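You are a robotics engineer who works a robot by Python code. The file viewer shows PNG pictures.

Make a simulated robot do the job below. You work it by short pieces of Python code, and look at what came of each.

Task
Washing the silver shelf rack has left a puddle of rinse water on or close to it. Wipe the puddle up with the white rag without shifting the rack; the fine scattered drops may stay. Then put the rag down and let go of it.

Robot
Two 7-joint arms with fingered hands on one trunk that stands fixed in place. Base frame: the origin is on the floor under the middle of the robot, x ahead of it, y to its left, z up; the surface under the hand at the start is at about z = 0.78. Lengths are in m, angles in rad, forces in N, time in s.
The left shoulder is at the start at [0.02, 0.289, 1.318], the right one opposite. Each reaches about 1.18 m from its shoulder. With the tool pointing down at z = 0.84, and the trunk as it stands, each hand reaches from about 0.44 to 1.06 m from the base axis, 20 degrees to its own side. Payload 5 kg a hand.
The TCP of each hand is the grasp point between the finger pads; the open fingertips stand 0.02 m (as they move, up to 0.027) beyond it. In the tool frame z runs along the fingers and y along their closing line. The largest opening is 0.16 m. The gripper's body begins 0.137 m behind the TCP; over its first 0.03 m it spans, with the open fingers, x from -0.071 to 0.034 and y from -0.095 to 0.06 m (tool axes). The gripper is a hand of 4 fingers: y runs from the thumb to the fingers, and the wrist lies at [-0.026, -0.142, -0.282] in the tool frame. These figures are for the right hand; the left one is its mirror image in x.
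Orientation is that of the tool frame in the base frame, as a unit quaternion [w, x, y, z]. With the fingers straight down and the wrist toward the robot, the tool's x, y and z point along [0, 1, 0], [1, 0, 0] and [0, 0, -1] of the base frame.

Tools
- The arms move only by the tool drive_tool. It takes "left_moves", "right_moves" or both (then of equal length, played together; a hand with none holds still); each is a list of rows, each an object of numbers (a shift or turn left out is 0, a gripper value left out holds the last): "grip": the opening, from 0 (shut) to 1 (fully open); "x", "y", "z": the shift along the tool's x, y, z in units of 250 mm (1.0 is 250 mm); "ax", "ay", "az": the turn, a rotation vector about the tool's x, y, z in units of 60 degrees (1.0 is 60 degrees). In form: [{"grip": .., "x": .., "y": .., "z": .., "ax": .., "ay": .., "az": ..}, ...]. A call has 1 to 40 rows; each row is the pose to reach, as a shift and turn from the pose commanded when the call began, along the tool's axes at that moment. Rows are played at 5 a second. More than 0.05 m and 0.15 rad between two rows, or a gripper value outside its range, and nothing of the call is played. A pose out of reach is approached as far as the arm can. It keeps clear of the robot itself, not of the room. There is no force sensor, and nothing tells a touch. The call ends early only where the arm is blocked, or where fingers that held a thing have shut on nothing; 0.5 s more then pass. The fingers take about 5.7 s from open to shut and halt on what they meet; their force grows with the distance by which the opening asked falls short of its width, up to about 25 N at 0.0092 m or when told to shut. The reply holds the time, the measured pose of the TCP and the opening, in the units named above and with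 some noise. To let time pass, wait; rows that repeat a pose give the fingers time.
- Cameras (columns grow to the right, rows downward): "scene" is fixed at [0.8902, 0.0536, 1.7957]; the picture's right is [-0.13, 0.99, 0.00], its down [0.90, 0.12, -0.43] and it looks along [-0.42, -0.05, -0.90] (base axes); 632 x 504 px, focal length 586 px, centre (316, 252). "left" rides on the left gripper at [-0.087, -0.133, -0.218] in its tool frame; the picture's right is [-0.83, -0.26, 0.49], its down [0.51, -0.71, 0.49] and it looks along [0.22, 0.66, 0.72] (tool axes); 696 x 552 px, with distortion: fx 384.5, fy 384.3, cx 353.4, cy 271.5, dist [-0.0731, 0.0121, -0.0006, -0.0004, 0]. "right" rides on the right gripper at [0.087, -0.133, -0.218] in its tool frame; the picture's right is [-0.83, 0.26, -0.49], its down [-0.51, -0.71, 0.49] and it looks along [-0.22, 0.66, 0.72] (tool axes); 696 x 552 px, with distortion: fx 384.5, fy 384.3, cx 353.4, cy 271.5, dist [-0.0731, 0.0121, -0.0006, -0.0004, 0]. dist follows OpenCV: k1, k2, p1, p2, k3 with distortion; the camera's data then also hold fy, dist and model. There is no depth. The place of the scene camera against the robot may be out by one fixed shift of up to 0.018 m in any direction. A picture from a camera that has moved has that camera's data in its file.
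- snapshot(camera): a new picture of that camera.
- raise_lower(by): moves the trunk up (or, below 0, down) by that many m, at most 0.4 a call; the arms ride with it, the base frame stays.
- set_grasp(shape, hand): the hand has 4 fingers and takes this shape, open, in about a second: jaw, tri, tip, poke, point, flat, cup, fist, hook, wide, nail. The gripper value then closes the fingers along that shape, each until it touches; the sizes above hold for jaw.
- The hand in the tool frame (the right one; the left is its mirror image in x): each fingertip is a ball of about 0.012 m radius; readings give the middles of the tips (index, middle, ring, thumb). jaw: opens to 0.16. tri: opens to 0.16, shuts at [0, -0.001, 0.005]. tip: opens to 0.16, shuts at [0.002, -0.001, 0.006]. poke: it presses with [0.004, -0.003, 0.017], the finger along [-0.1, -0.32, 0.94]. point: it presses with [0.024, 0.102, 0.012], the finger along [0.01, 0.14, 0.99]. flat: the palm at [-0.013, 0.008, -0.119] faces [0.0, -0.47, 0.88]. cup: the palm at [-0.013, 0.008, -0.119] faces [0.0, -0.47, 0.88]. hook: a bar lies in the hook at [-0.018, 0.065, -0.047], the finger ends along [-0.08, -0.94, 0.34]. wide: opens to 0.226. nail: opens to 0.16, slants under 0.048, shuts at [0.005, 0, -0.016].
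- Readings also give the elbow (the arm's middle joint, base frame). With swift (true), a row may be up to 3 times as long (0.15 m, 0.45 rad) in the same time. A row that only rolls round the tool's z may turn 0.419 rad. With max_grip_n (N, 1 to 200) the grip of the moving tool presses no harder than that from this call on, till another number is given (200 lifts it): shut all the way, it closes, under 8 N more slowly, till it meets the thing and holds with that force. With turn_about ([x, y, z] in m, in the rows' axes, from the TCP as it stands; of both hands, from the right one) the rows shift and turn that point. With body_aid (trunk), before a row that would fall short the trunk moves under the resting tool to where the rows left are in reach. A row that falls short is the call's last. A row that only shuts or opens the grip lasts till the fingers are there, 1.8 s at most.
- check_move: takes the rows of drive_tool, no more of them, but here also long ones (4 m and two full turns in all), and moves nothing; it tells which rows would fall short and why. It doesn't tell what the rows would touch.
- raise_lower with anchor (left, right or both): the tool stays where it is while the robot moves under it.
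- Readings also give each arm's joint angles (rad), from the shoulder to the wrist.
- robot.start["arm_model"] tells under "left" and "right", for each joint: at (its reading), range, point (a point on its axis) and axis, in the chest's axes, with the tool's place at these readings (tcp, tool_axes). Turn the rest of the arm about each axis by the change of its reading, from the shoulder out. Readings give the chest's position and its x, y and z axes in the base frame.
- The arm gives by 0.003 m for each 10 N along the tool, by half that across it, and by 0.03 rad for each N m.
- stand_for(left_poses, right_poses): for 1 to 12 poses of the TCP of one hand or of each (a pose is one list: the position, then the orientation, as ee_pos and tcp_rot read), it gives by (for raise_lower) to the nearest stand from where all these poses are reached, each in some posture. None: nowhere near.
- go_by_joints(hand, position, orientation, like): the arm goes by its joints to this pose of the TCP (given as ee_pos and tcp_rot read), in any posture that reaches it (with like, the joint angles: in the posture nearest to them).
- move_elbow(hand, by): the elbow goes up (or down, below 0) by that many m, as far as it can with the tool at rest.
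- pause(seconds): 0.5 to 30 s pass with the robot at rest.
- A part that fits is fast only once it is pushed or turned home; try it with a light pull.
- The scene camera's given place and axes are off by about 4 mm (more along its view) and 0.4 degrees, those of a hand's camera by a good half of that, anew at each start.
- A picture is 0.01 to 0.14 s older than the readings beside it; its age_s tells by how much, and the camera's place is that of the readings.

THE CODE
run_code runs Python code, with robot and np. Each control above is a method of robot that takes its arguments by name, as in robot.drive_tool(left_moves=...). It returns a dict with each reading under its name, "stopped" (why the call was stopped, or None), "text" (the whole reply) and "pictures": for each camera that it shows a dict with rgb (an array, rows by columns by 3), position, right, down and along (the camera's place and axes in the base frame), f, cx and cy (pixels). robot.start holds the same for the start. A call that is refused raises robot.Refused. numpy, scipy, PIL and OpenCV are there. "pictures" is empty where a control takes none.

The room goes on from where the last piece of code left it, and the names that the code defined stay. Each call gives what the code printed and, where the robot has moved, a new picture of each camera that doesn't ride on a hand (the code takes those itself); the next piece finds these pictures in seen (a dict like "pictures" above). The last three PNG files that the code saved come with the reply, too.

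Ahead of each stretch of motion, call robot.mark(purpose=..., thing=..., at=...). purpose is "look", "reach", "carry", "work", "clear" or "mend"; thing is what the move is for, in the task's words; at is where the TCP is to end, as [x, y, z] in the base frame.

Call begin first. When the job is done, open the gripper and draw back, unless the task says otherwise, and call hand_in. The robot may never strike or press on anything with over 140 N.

Request:
begin()

```text
The code runs in /workdir/runs/start0.
time: 0.0
left_ee_pos: [0.6503, 0.2844, 1.2219]
left_tcp_rot: [-0.001, 0.707, 0.707, -0.001]
left_opening: 0.1595
left_shape: jaw
left_fingertips: [[-0.011, 0.091, 0.0051], [0.0193, 0.0924, 0.0065], [0.0489, 0.0929, 0.0005], [0.0005, -0.0927, 0.0026]]
left_joint angles: [2.902, 0.037, -0.024, 2.021, -0.021, -0.23, -0.023]
left_elbow: [0.1597, 0.3063, 1.744]
right_ee_pos: [0.6597, -0.2402, 1.2393]
right_tcp_rot: [0.0, 0.707, 0.708, 0.0]
right_opening: 0.1596
right_shape: jaw
right_fingertips: [[0.0111, 0.0907, 0.0051], [-0.0191, 0.0926, 0.0054], [-0.0482, 0.0936, 0.0003], [-0.0006, -0.0931, 0.0026]]
right_joint angles: [2.906, -0.052, 0.01, 1.979, 0.091, -0.276, -0.04]
right_elbow: [0.1557, -0.2652, 1.7441]
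trunk travel left (down, up): [-0.32, 0.37]
chest position: [0.0094, 0.0007, 1.3174]
chest axes: [[1.0, -0.0002, -0.0063], [0.0002, 1.0, -0.0003], [0.0063, 0.0003, 1.0]]
at 0 s; pictures: scene
```

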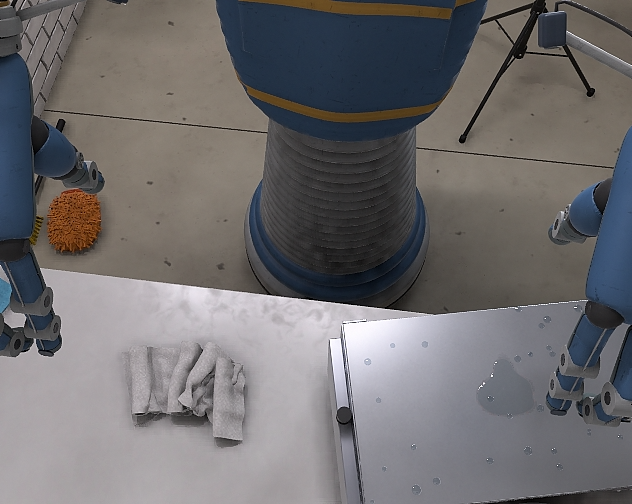

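```python
from PIL import Image
import json
print(robot.start.keys())
P={}
for c in ['scene','left','right']:
    r=robot.snapshot(camera=c)
    p=r['pictures'][c]; P[c]=p
    print(c,{k:v for k,v in p.items() if k!='rgb'})
    im=Image.fromarray(p['rgb']); im=im.resize((im.width*2,im.height*2),Image.LANCZOS); im.save(c+'0.png')
print(robot.start['arm_model'])
```

```text
dict_keys(['stopped', 'text', 'time', 'left_ee_pos', 'left_tcp_rot', 'left_opening', 'left_shape', 'left_fingertips', 'left_joint angles', 'left_elbow', 'right_ee_pos', 'right_tcp_rot', 'right_opening', 'right_shape', 'right_fingertips', 'right_joint angles', 'right_elbow', 'trunk travel left (down, up)', 'chest position', 'chest axes', 'pictures', 'arm_model'])
scene {'position': array([0.8902, 0.0536, 1.7957]), 'right': array([-0.1273,  0.9919,  0.    ]), 'down': array([ 0.8972,  0.1152, -0.4263]), 'along': array([-0.4229, -0.0543, -0.9046]), 'f': 585.6, 'cx': 316.0, 'cy': 252.0, 'age_s': 0.045}
left {'position': array([0.5182, 0.1962, 1.4404]), 'right': array([-0.2612, -0.8341, -0.4858]), 'down': array([-0.7093,  0.5072, -0.4895]), 'along': array([ 0.6547,  0.2166, -0.7242]), 'f': 384.5, 'cx': 353.4, 'cy': 271.5, 'fy': 384.3, 'dist': array([-0.0731,  0.0121, -0.0006, -0.0004,  0.    ]), 'model': 'radial', 'age_s': 0.014}
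right {'position': array([ 0.5274, -0.1542,  1.4554]), 'right': array([ 0.2591, -0.8348,  0.4857]), 'down': array([-0.7098, -0.5057, -0.4904]), 'along': array([ 0.655 , -0.2177, -0.7236]), 'f': 384.5, 'cx': 353.4, 'cy': 271.5, 'fy': 384.3, 'dist': array([-0.0731,  0.0121, -0.0006, -0.0004,  0.    ]), 'model': 'radial', 'age_s': 0.028}
{'left': {'at': [2.90336, 0.03735, -0.02374, 2.02144, -0.02147, -0.23056, -0.02304], 'range': [[-1.15192, 2.96706], [-0.40143, 2.56563], [-2.56563, 2.56563], [0.03491, 2.51327], [-2.86234, 2.86234], [-2.00713, 2.00713], [-3.00197, 3.00197]], 'point': [[0.0117, 0.2078, 0.0011], [0.0117, 0.2886, 0.0011], [0.0426, 0.2936, 0.1316], [0.1482, 0.306, 0.428], [0.2725, 0.3082, 0.3715], [0.4902, 0.3097, 0.1943], [0.5238, 0.3097, 0.1507]], 'axis': [[0.0, -1.0, -0.0003], [-0.9732, -0.0001, 0.23], [-0.2298, -0.037, -0.9725], [-0.0317, 0.999, -0.0305], [-0.7756, -0.0054, 0.6312], [0.0182, -0.9997, 0.0139], [-0.6108, -0.0001, 0.7918]], 'slides': [False, False, False, False, False, False, False], 'tcp': [0.6358, 0.2834, -0.086], 'tool_axes': [[0.0001, 1.0, 0.0002], [0.9999, -0.0001, 0.0113], [0.0113, 0.0002, -0.9999]]}, 'right': {'at': [2.90632, -0.05253, 0.01047, 1.97938, 0.09146, -0.27611, -0.04067], 'range': [[-1.15192, 2.96706], [-0.40143, 2.56563], [-2.56563, 2.56563], [0.03491, 2.51327], [-2.86234, 2.86234], [-2.00713, 2.00713], [-3.00197, 3.00197]], 'point': [[0.0117, -0.2087, 0.0009], [0.0117, -0.2895, 0.0009], [0.0422, -0.2825, 0.1314], [0.1469, -0.2658, 0.4279], [0.2736, -0.2655, 0.3771], [0.4991, -0.2686, 0.21], [0.5327, -0.2686, 0.1665]], 'axis': [[0.0, -1.0, -0.0003], [0.9739, 0.0001, -0.2271], [0.2268, 0.0521, 0.9726], [-0.0221, 0.9986, -0.0484], [0.8034, -0.011, -0.5953], [-0.0323, -0.9992, -0.0251], [0.611, 0.0001, -0.7916]], 'slides': [False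, False, False, False, False, False, False], 'tcp': [0.6448, -0.2421, -0.0703], 'tool_axes': [[0.0001, 1.0, 0.0002], [0.9999, -0.0001, 0.0115], [0.0115, 0.0002, -0.9999]]}}
at 0 s; pictures: scene0.png, left0.png, right0.png
```

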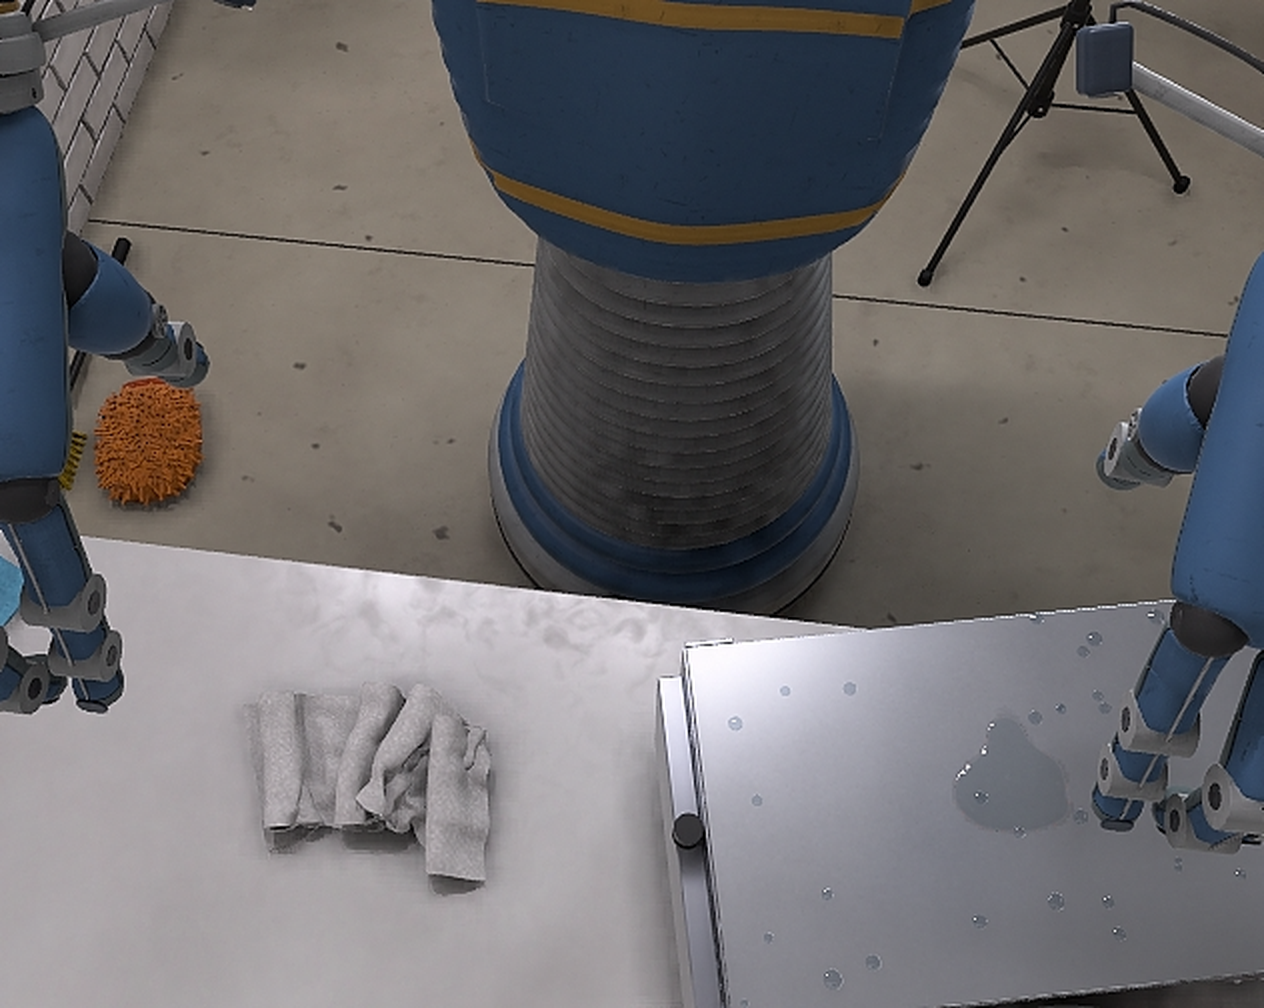

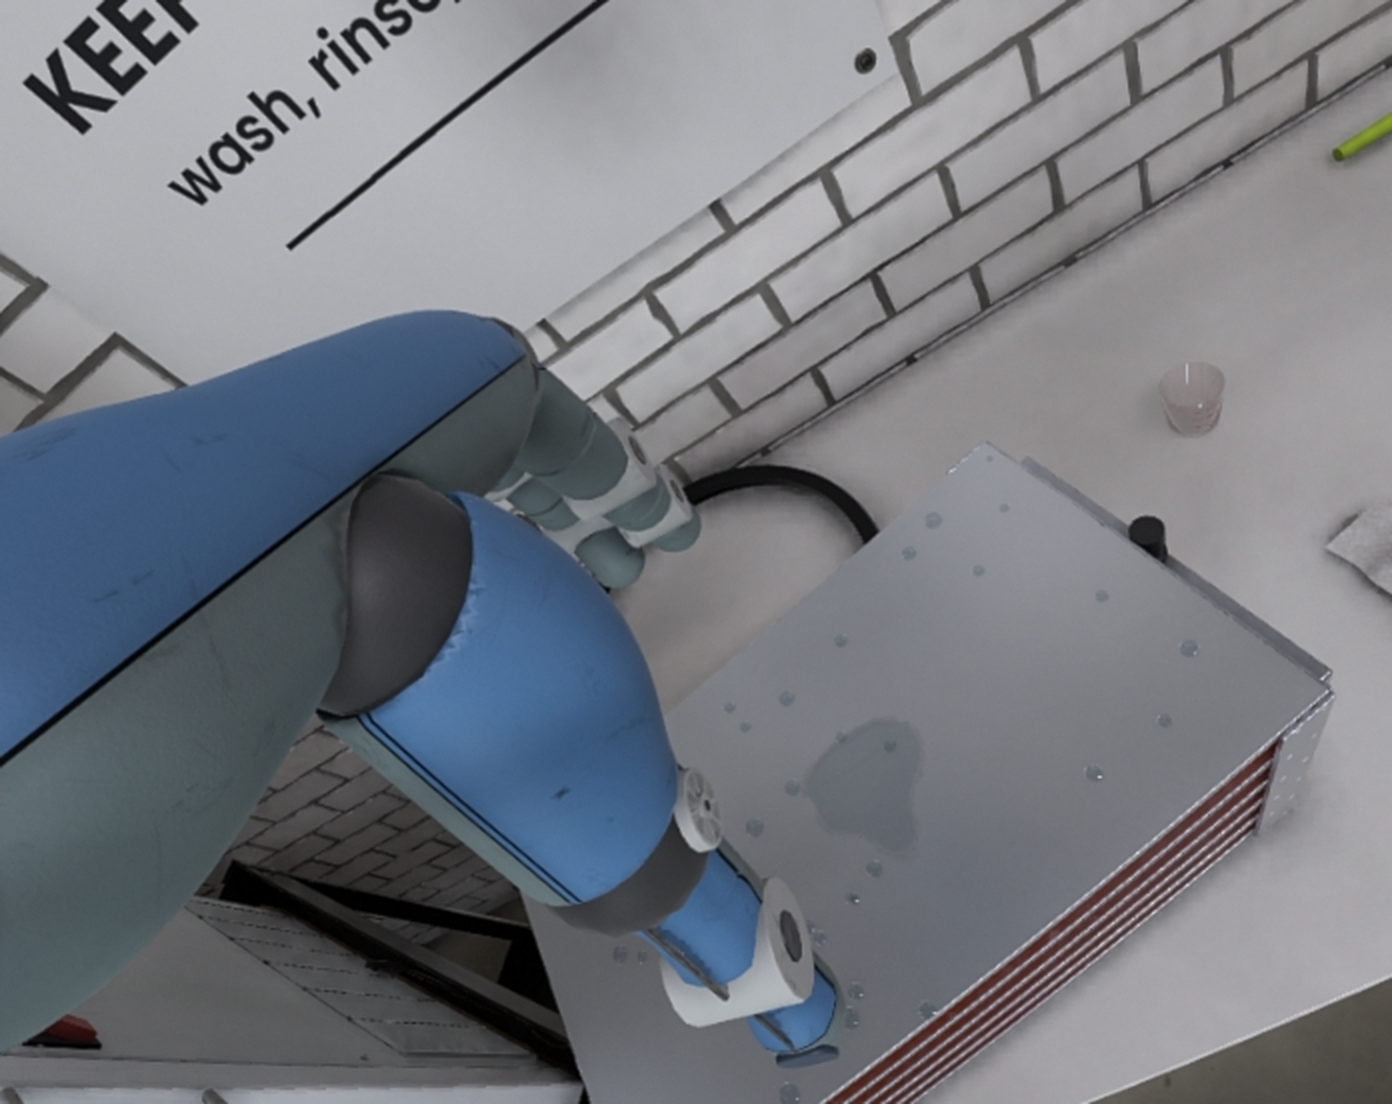

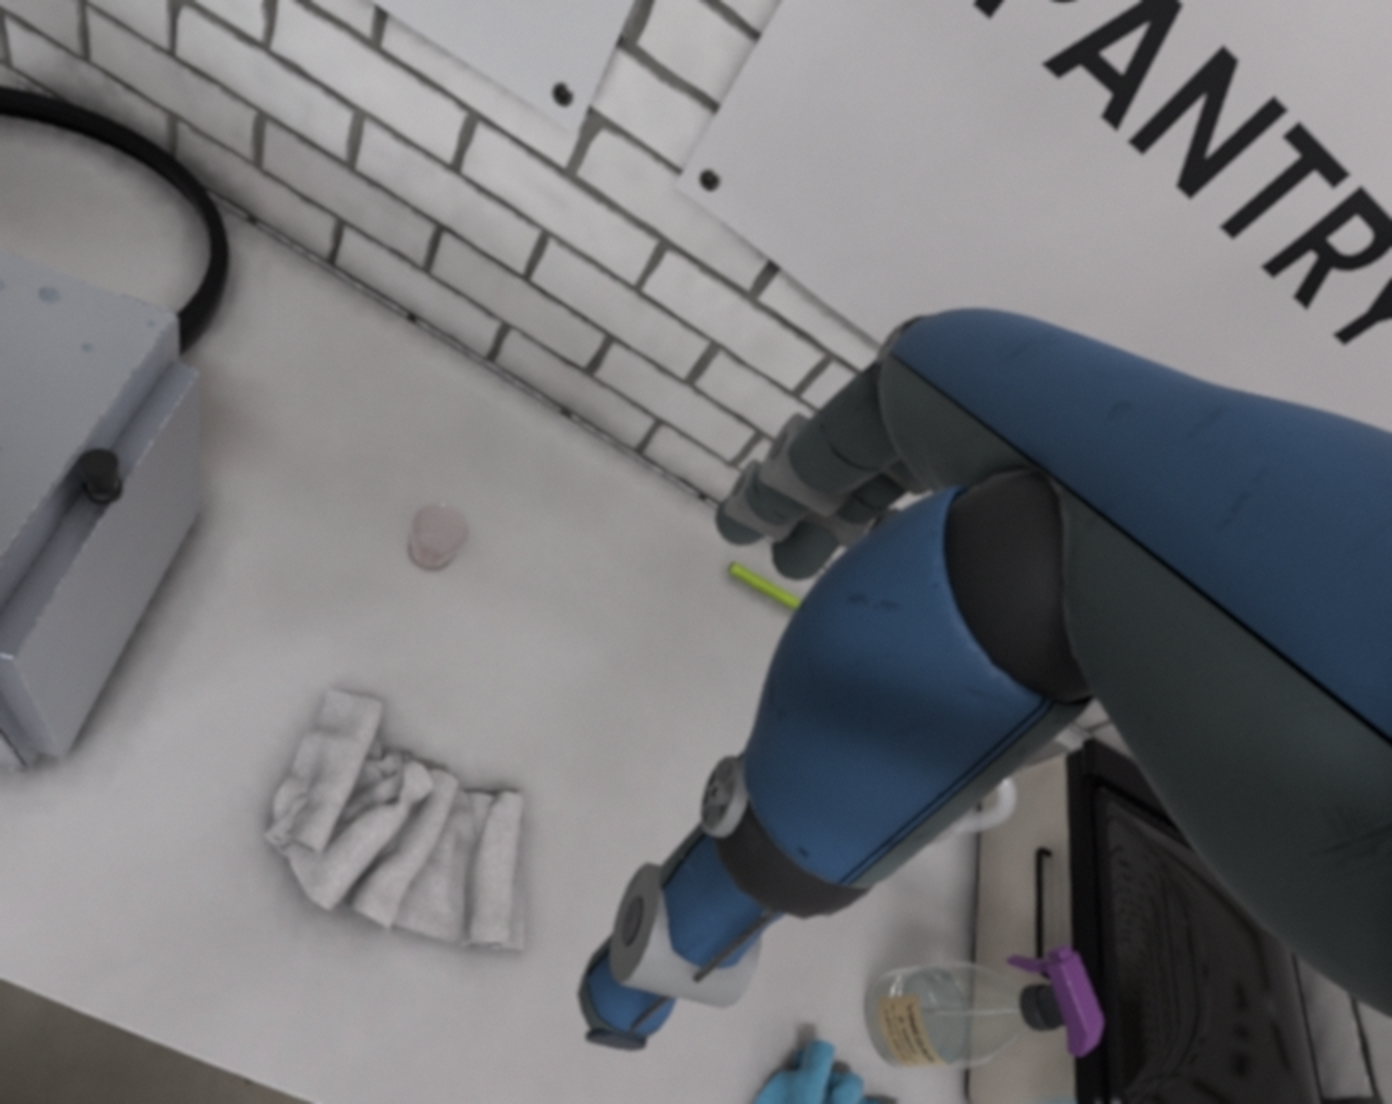

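```python
import cv2
def ray(p,u,v):
    if 'dist' in p:
        K=np.array([[p['f'],0,p['cx']],[0,p['fy'],p['cy']],[0,0,1]])
        x,y=cv2.undistortPoints(np.array([[[u,v]]],float),K,np.array(p['dist']))[0,0]
    else:
        x,y=(u-p['cx'])/p['f'],(v-p['cy'])/p['f']
    d=p['right']*x+p['down']*y+p['along']; return np.array(p['position']),d/np.linalg.norm(d)
def onz(p,u,v,z):
    o,d=ray(p,u,v); return o+d*(z-o[2])/d[2]
def proj(p,X):
    X=np.array(X,float)-p['position']; x,y,z=X@p['right'],X@p['down'],X@p['along']
    if 'dist' in p:
        K=np.array([[p['f'],0,p['cx']],[0,p['fy'],p['cy']],[0,0,1]])
        return cv2.projectPoints(np.array([[x,y,z]]),np.zeros(3),np.zeros(3),K,np.array(p['dist']))[0][0,0]
    return np.array([p['cx']+p['f']*x/z,p['cy']+p['f']*y/z])
def tri(obs):
    A=np.zeros((3,3));b=np.zeros(3);R=[]
    for p,u,v in obs:
        o,d=ray(p,u,v);M=np.eye(3)-np.outer(d,d);A+=M;b+=M@o;R.append((o,M))
    X=np.linalg.solve(A,b);return X,[float(np.linalg.norm(M@(X-o))) for o,M in R]
np.set_printoptions(precision=4,suppress=True)
h=lambda a:((a[0]-0.5)/2,(a[1]-0.5)/2)
pairs=[((735,723),(1189,648)),((785,691),(1164,720)),((850,688),(1094,773)),((757,800),(1102,596)),((826,892),(979,570)),((768,937),(1004,508)),((833,978),(933,520)),((872,962),(909,553)),((979,920),(841,640)),((1056,901),(787,698)),((980,796),(889,746)),((1080,817),(793,788)),((687,831),(1147,530))]
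for a,b in pairs: print(tri([(P['scene'],*h(a)),(P['left'],*h(b))]))
print('knob',tri([(P['scene'],*h((687,831))),(P['left'],*h((1147,530))),(P['right'],*h((99,467)))]))
print('drop',tri([(P['scene'],*h((833,978))),(P['left'],*h((933,520))),(P['right'],*h((49,294)))]))
print('rag')
for a,b in [((485,881),(329,689)),((427,875),(382,700)),((265,828),(521,793)),((357,797),(430,772)),((243,706),(523,950))]:
    print(tri([(P['scene'],*h(a)),(P['right'],*h(b))]))
def crop(p,box,s,name):
    im=Image.fromarray(p['rgb']).crop(box); im=im.resize((im.width*s,im.height*s),Image.BICUBIC); im.save(name)
crop(P['scene'],(100,320,270,460),7,'a.png')
crop(P['right'],(115,325,285,495),7,'b.png')
crop(P['scene'],(440,320,590,470),7,'c.png')
```

```text
(array([0.6733, 0.0965, 0.997 ]), [0.0010027371330286342, 0.0010027371330284941])
(array([0.646 , 0.1292, 0.9965]), [0.001031142060893705, 0.0010311420608937313])
(array([0.638 , 0.1742, 0.9962]), [0.0011875310115148623, 0.001187531011514899])
(array([0.7239, 0.116 , 0.9962]), [0.0009831518881720693, 0.0009831518881720357])
(array([0.7779, 0.1659, 0.9981]), [0.0003463086026313669, 0.00034630860263141334])
(array([0.8101, 0.1306, 0.9967]), [0.0004766719466705526, 0.00047667194667043385])
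(array([0.8294, 0.1731, 0.998 ]), [0.000535827214788963, 0.0005358272147889683])
(array([0.8167, 0.1979, 0.9964]), [0.00014763271388919952, 0.00014763271388925755])
(array([0.7826, 0.2651, 0.9975]), [0.00021740763961350973, 0.00021740763961333896])
(array([0.7643, 0.3146, 0.9967]), [0.0004980429374694384, 0.0004980429374695643])
(array([0.7026, 0.2659, 0.997 ]), [1.1194396930514503e-05, 1.1194396930430097e-05])
(array([0.7076, 0.3327, 0.9948]), [0.0004622691423680374, 0.0004622691423679884])
(array([0.7493, 0.0713, 0.9918]), [0.0012860855796566735, 0.0012860855796566475])
knob (array([0.7491, 0.0716, 0.9926]), [0.001227221791877031, 0.0014423149376472416, 0.0005138879051595215])
drop (array([0.8299, 0.1728, 0.999 ]), [0.0007304974767031389, 0.0012361367528040648, 0.001520171068561344])
rag
(array([ 0.7748, -0.0868,  0.7759]), [0.0013444886756554394, 0.001344488675655425])
(array([ 0.7786, -0.1307,  0.8001]), [0.0005213826015353087, 0.0005213826015352872])
(array([ 0.7593, -0.2701,  0.8051]), [0.00028171917275668254, 0.0002817191727568449])
(array([ 0.7304, -0.1919,  0.8382]), [0.00038000890414852036, 0.00038000890414863816])
(array([ 0.6539, -0.3293,  0.7726]), [0.001653565105603956, 0.001653565105603863])
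at 0 s; pictures: a.png, b.png, c.png
```

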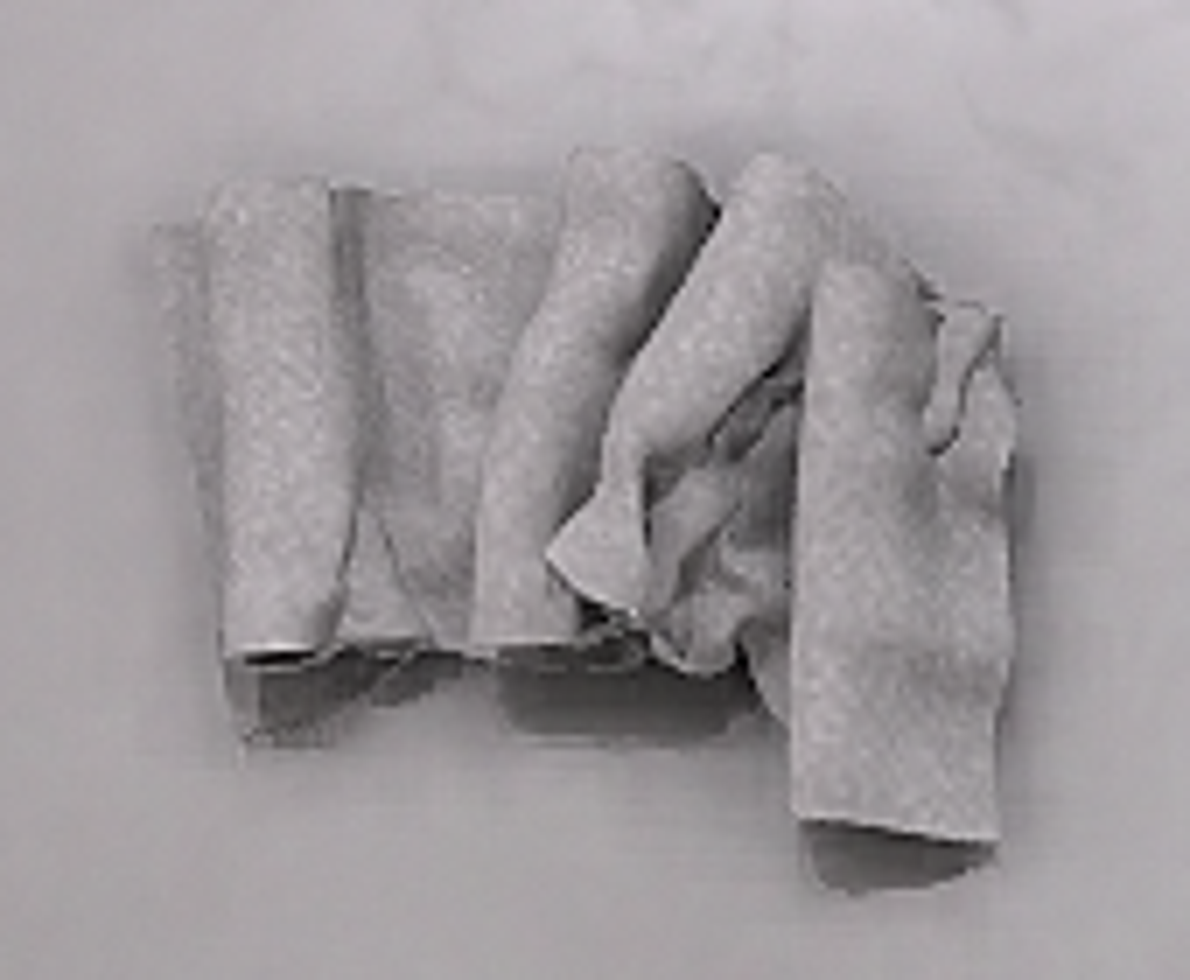

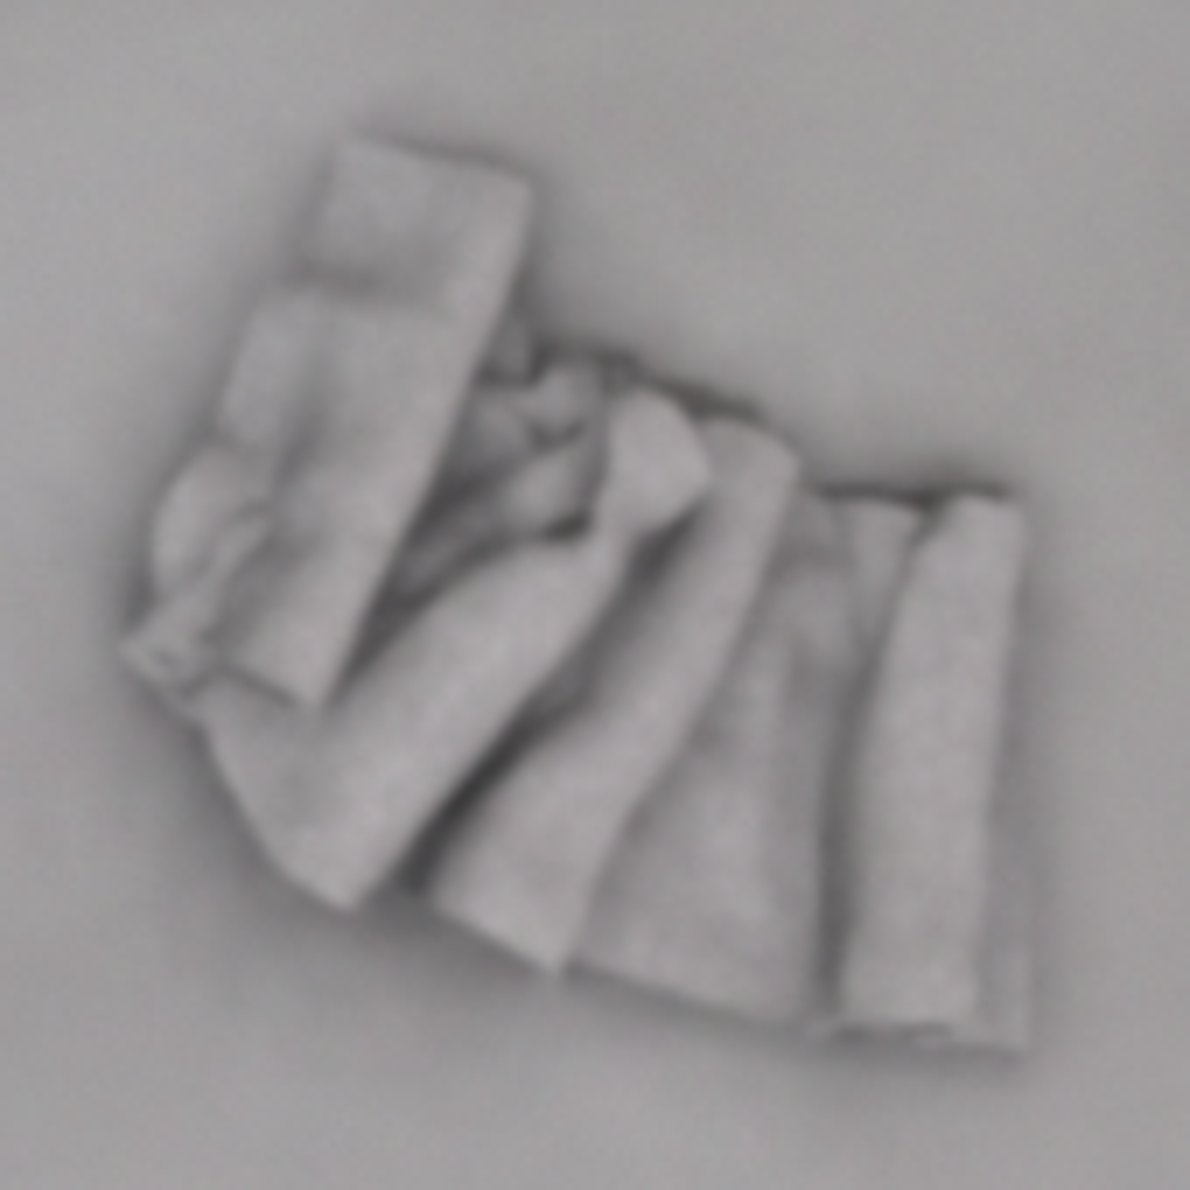

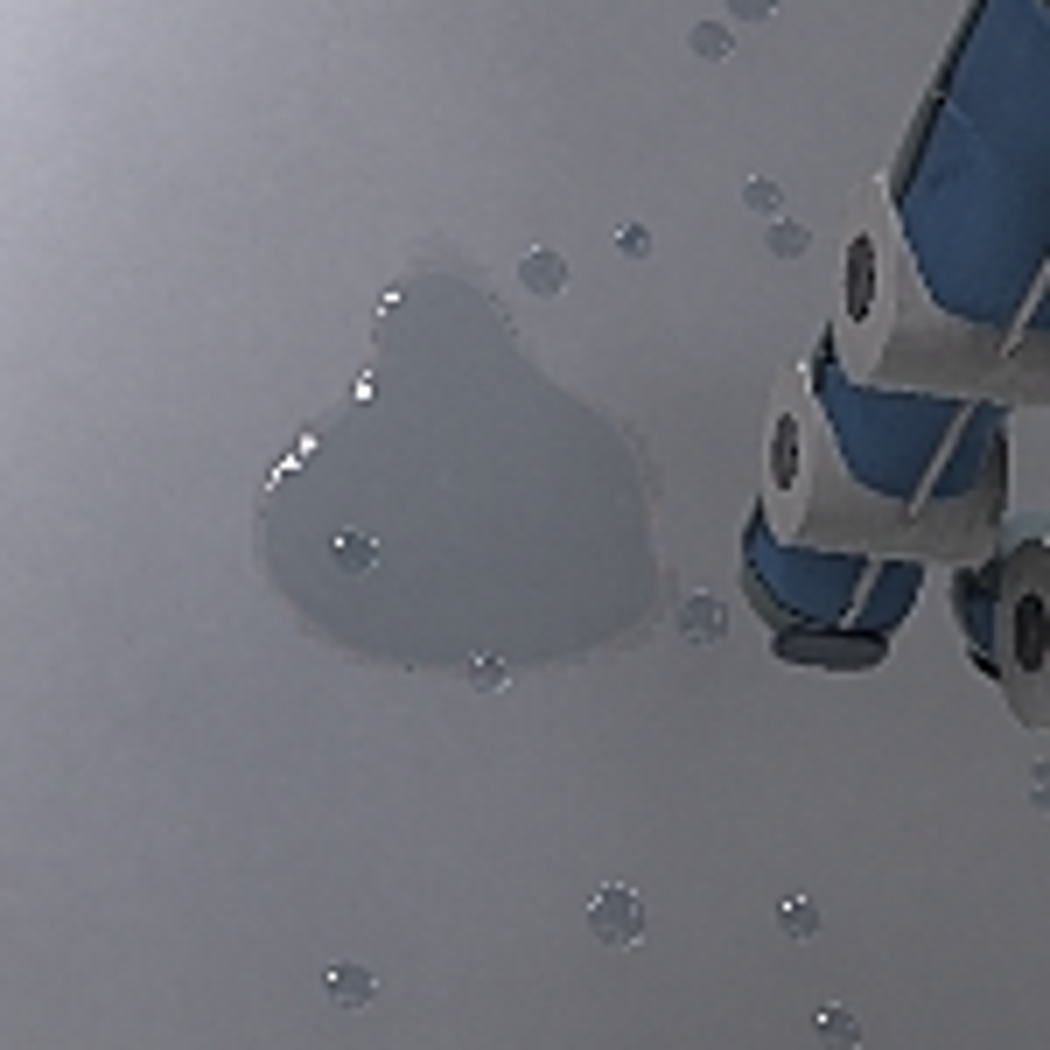

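```python
from scipy.spatial.transform import Rotation as Rot
from PIL import ImageDraw
def q2R(q): return Rot.from_quat([q[1],q[2],q[3],q[0]]).as_matrix()
def R2q(R):
    q=Rot.from_matrix(R).as_quat(); return [float(q[3]),float(q[0]),float(q[1]),float(q[2])]
S=robot.start
print('knob',tri([(P['left'],*h((1147,530))),(P['right'],*h((99,467)))]))
print('drop',tri([(P['left'],*h((933,520))),(P['right'],*h((49,294)))]))
print('drop',tri([(P['left'],*h((1004,508))),(P['right'],*h((87,347)))]))
print('cup',tri([(P['left'],*h((1192,385))),(P['right'],*h((439,527)))]))
im=Image.fromarray(P['scene']['rgb']).resize((632*3,504*3),Image.BICUBIC); d=ImageDraw.Draw(im)
for hd in ['left','right']:
    R=q2R(S[hd+'_tcp_rot']); t=np.array(S[hd+'_ee_pos'])
    for f in S[hd+'_fingertips']:
        X=t+R@np.array(f); u=(proj(P['scene'],X)+0.5)*3; r=0.012*586/((X-P['scene']['position'])@P['scene']['along'])*3
        d.ellipse([u[0]-r,u[1]-r,u[0]+r,u[1]+r],outline=(255,0,0))
im.save('a.png')
def ortho(p,z,xr,yr,res=0.0005):
    xs=np.arange(xr[1],xr[0],-res); ys=np.arange(yr[1],yr[0],-res)
    X,Y=np.meshgrid(xs,ys,indexing='ij'); W=np.stack([X,Y,np.full_like(X,z)],-1)-p['position']
    x=W@p['right']/(W@p['along']); y=W@p['down']/(W@p['along'])
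    if 'dist' in p:
        k1,k2,p1,p2,k3=p['dist']; r2=x*x+y*y; g=1+k1*r2+k2*r2**2
        x,y=x*g+2*p1*x*y+p2*(r2+2*x*x), y*g+p1*(r2+2*y*y)+2*p2*x*y
    u=(p['cx']+p['f']*x).astype(np.float32); v=(p['cy']+p.get('fy',p['f'])*y).astype(np.float32)
    o=cv2.remap(np.ascontiguousarray(p['rgb']),u,v,cv2.INTER_CUBIC)
    im=Image.fromarray(o); d=ImageDraw.Draw(im)
    for gx in np.arange(np.ceil(xr[0]/0.05)*0.05,xr[1],0.05):
        for gy in np.arange(np.ceil(yr[0]/0.05)*0.05,yr[1],0.05):
            a,b=(yr[1]-gy)/res,(xr[1]-gx)/res
            d.line([a-4,b,a+4,b],fill=(255,0,0)); d.line([a,b-4,a,b+4],fill=(255,0,0)); d.text((a+3,b+3),f'{gx:.2f},{gy:.2f}',fill=(200,0,0))
    return im
ortho(P['scene'],0.80,(0.52,0.86),(-0.40,0.1),0.0004).save('b.png')
ortho(P['left'],0.997,(0.5,0.9),(0.02,0.6)).save('c.png')
```

```text
knob (array([0.7475, 0.0709, 0.9949]), [0.00023913115760777325, 0.00023913115760769524])
drop (array([0.8305, 0.1727, 0.9984]), [0.0013162835498012654, 0.0013162835498012528])
drop (array([0.8107, 0.1303, 0.9982]), [0.0014515890093817017, 0.0014515890093813929])
cup (array([ 0.9412, -0.0919,  0.8204]), [0.0018837712421245563, 0.0018837712421247456])
at 0 s; pictures: a.png, b.png, c.png
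```

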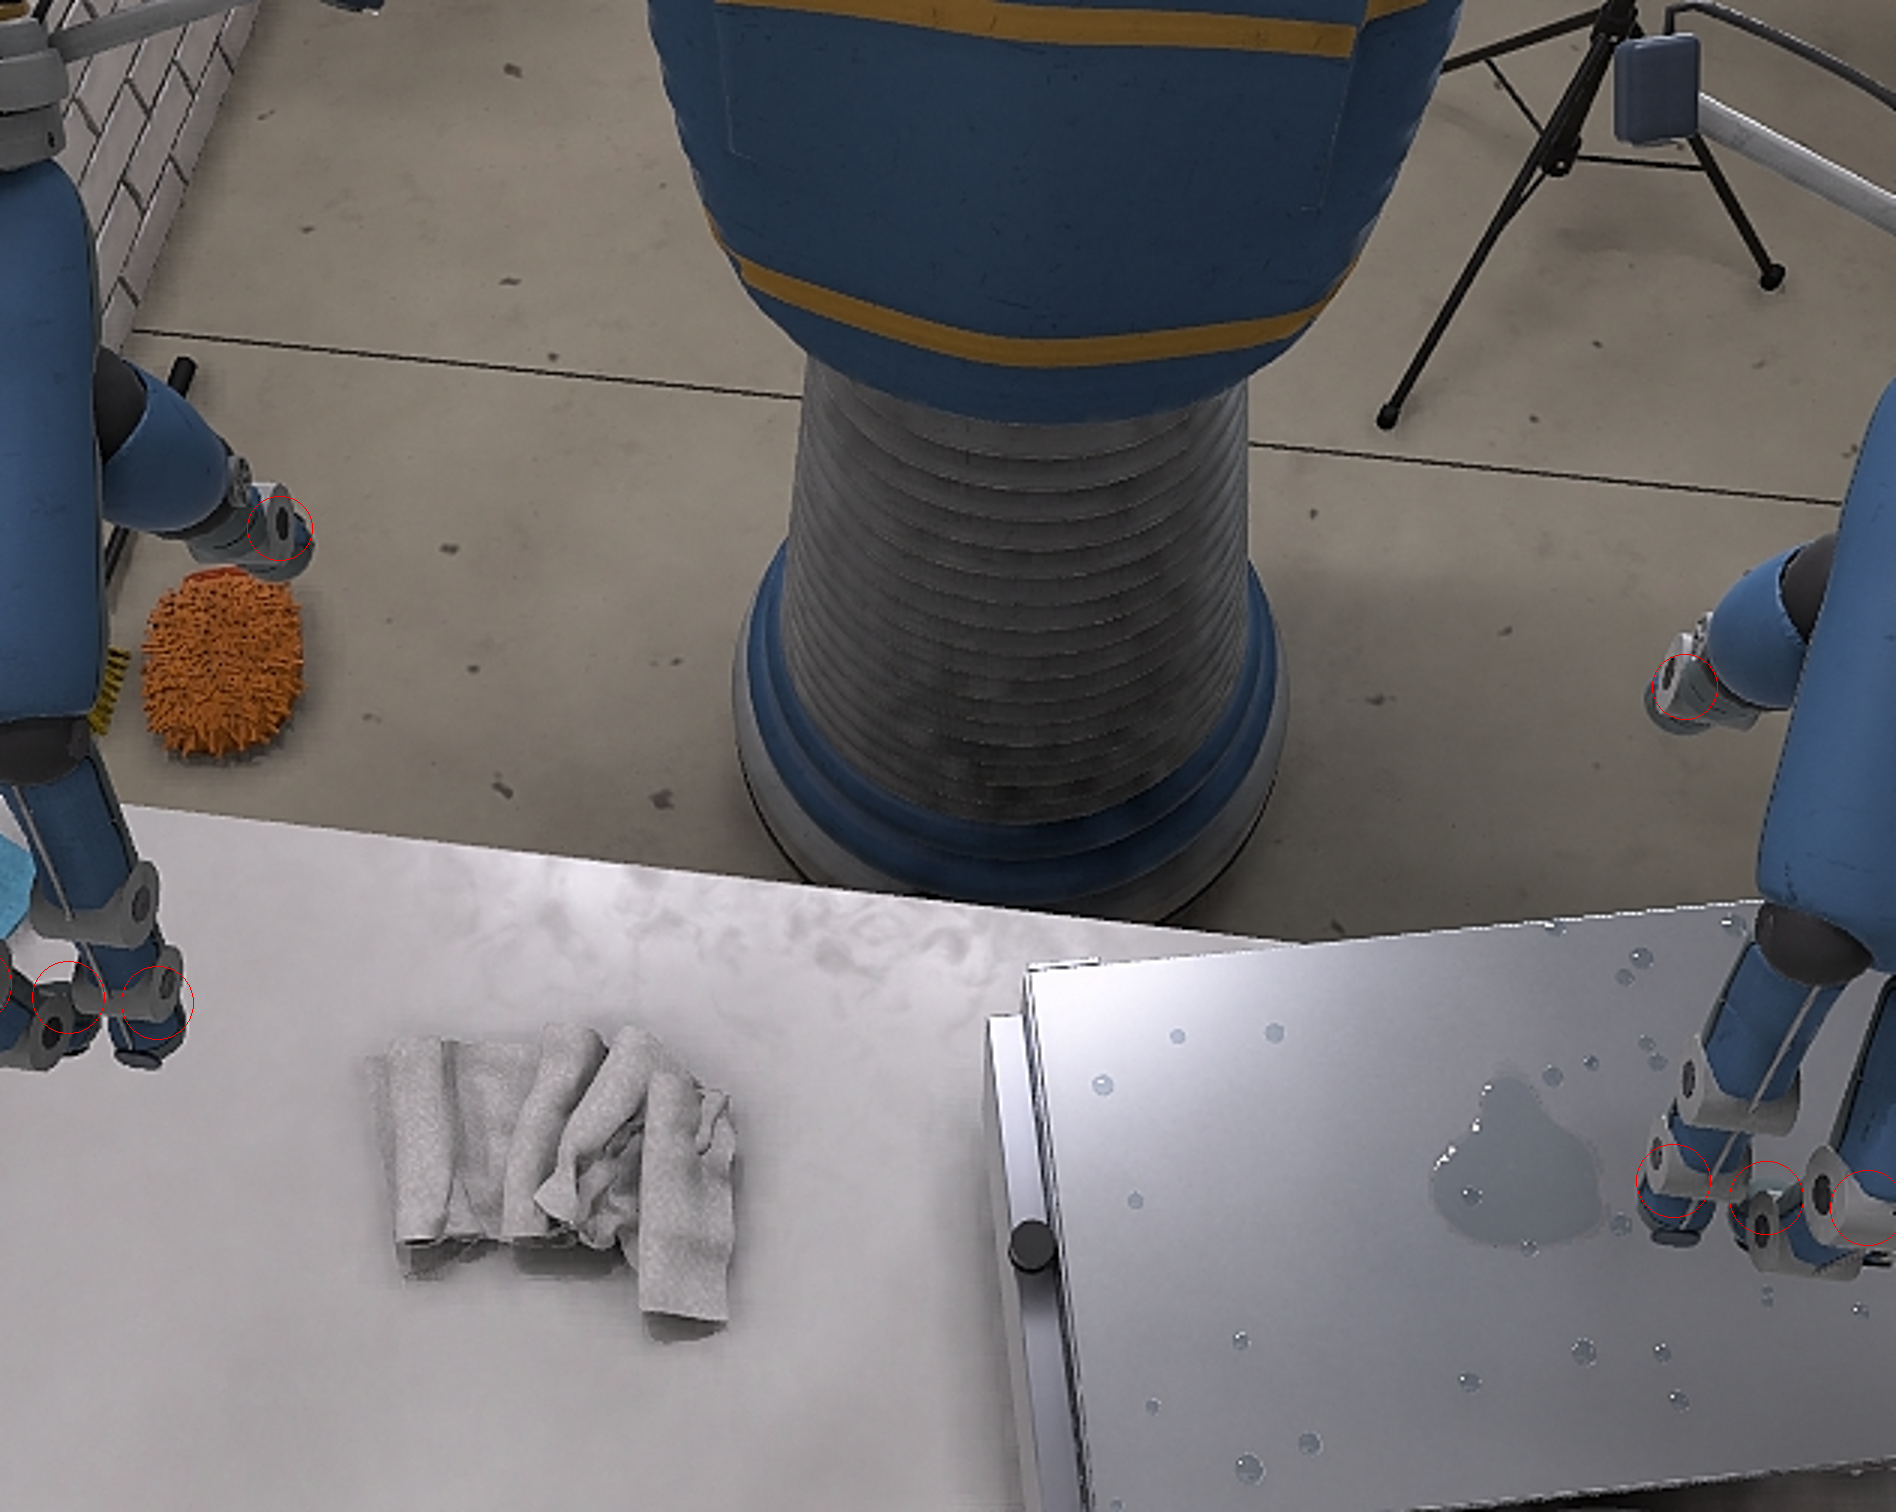

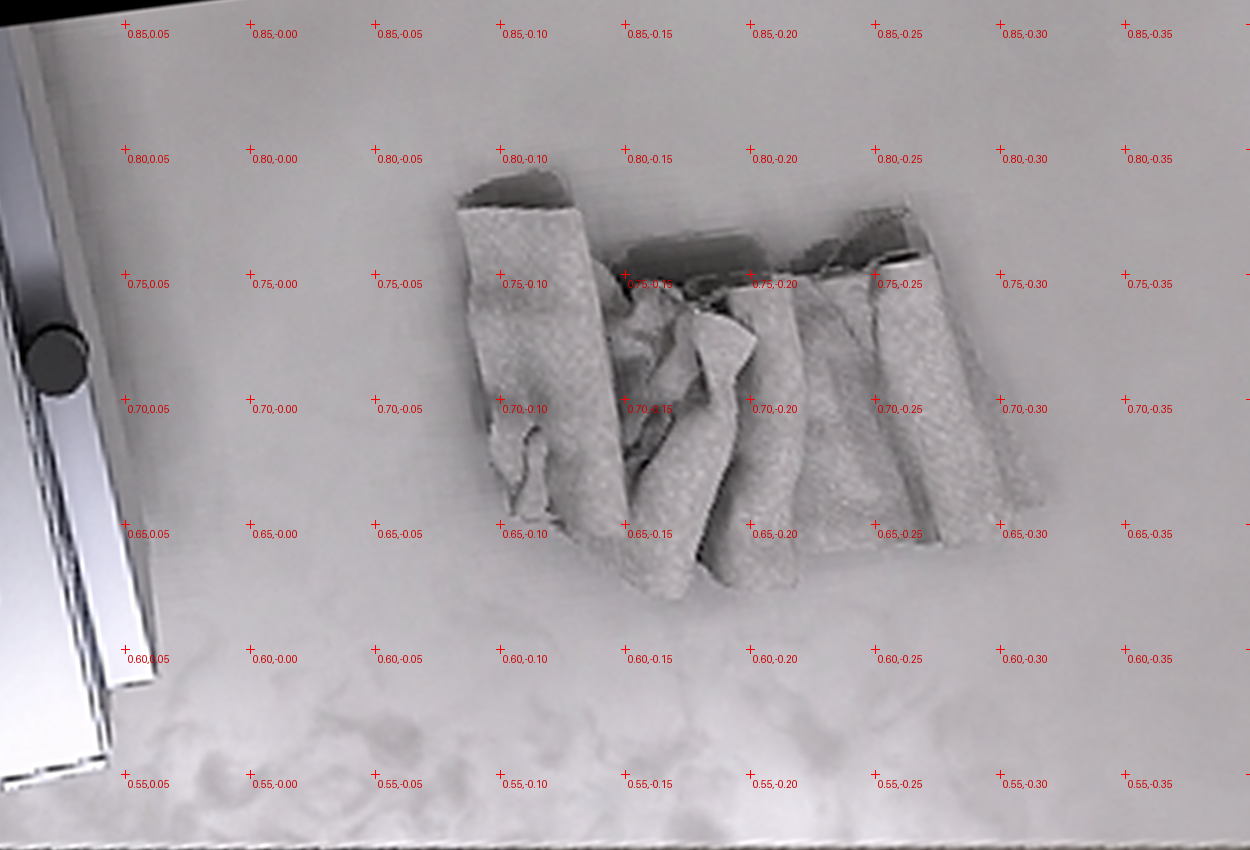

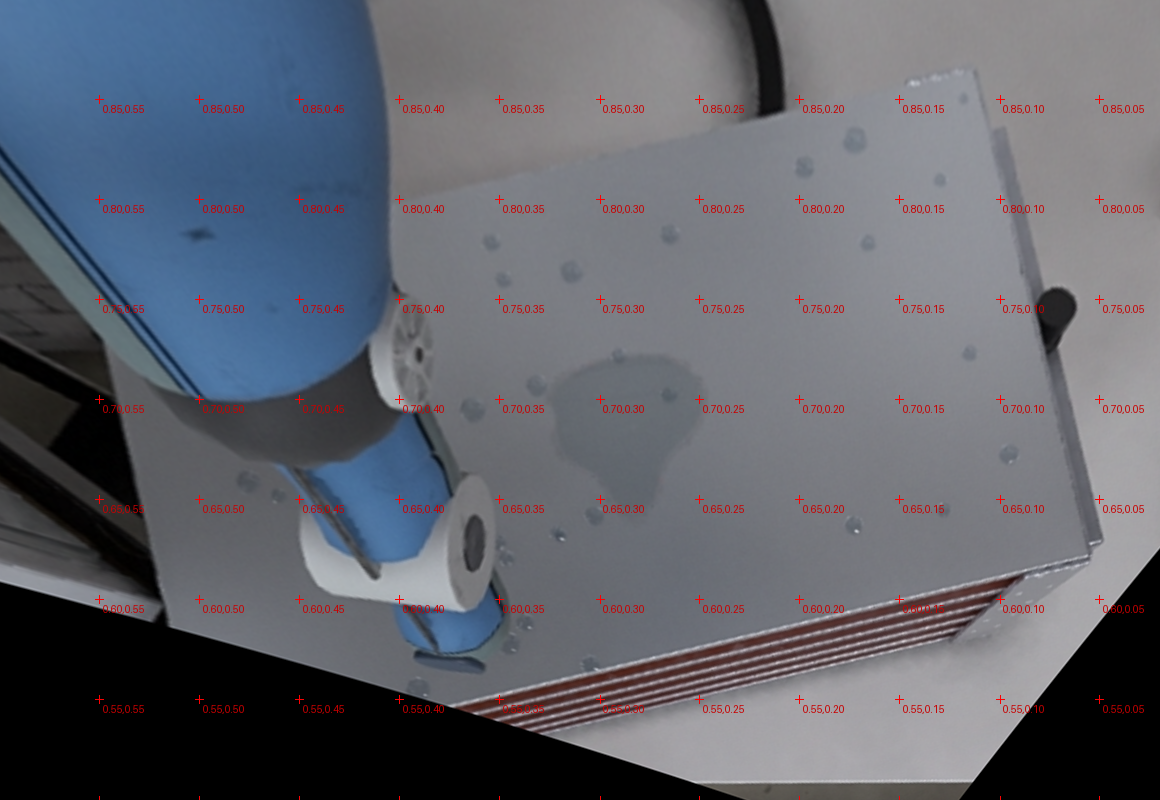

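```python
def snap(c,n=1):
    ps=[robot.snapshot(camera=c) for i in range(n)]
    global last; last=ps[-1]
    ps=[r['pictures'][c] for r in ps]; p=dict(ps[0])
    p['rgb']=np.mean([q['rgb'] for q in ps],0).round().astype(np.uint8)
    for k in ['position','right','down','along']: p[k]=np.mean([q[k] for q in ps],0)
    return p
P0={c:snap(c,6) for c in ['scene','left','right']}
print(last['text'])
for c in P0: print(c,P0[c]['position'],P0[c]['along'])
for hd,name,box in [('left','a.png',(240,190,480,552)),('right','b.png',(216,190,456,552))]:
    s=4
    im=Image.fromarray(P0[hd]['rgb']).crop(box); im=im.resize((im.width*s,im.height*s),Image.BICUBIC); d=ImageDraw.Draw(im)
    R=q2R(S[hd+'_tcp_rot']); t=np.array(S[hd+'_ee_pos'])
    for f in S[hd+'_fingertips']:
        X=t+R@np.array(f); u=(proj(P0[hd],X)+0.5-np.array(box[:2]))*s; r=0.012*384/((X-P0[hd]['position'])@P0[hd]['along'])*s
        d.ellipse([u[0]-r,u[1]-r,u[0]+r,u[1]+r],outline=(255,0,0))
    im.save(name)
```

```text
taken
scene [0.8902 0.0536 1.7957] [-0.4229 -0.0543 -0.9046]
left [0.5182 0.1962 1.4404] [ 0.6547  0.2166 -0.7242]
right [ 0.5274 -0.1542  1.4554] [ 0.655  -0.2177 -0.7236]
at 0 s; pictures: a.png, b.png
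```

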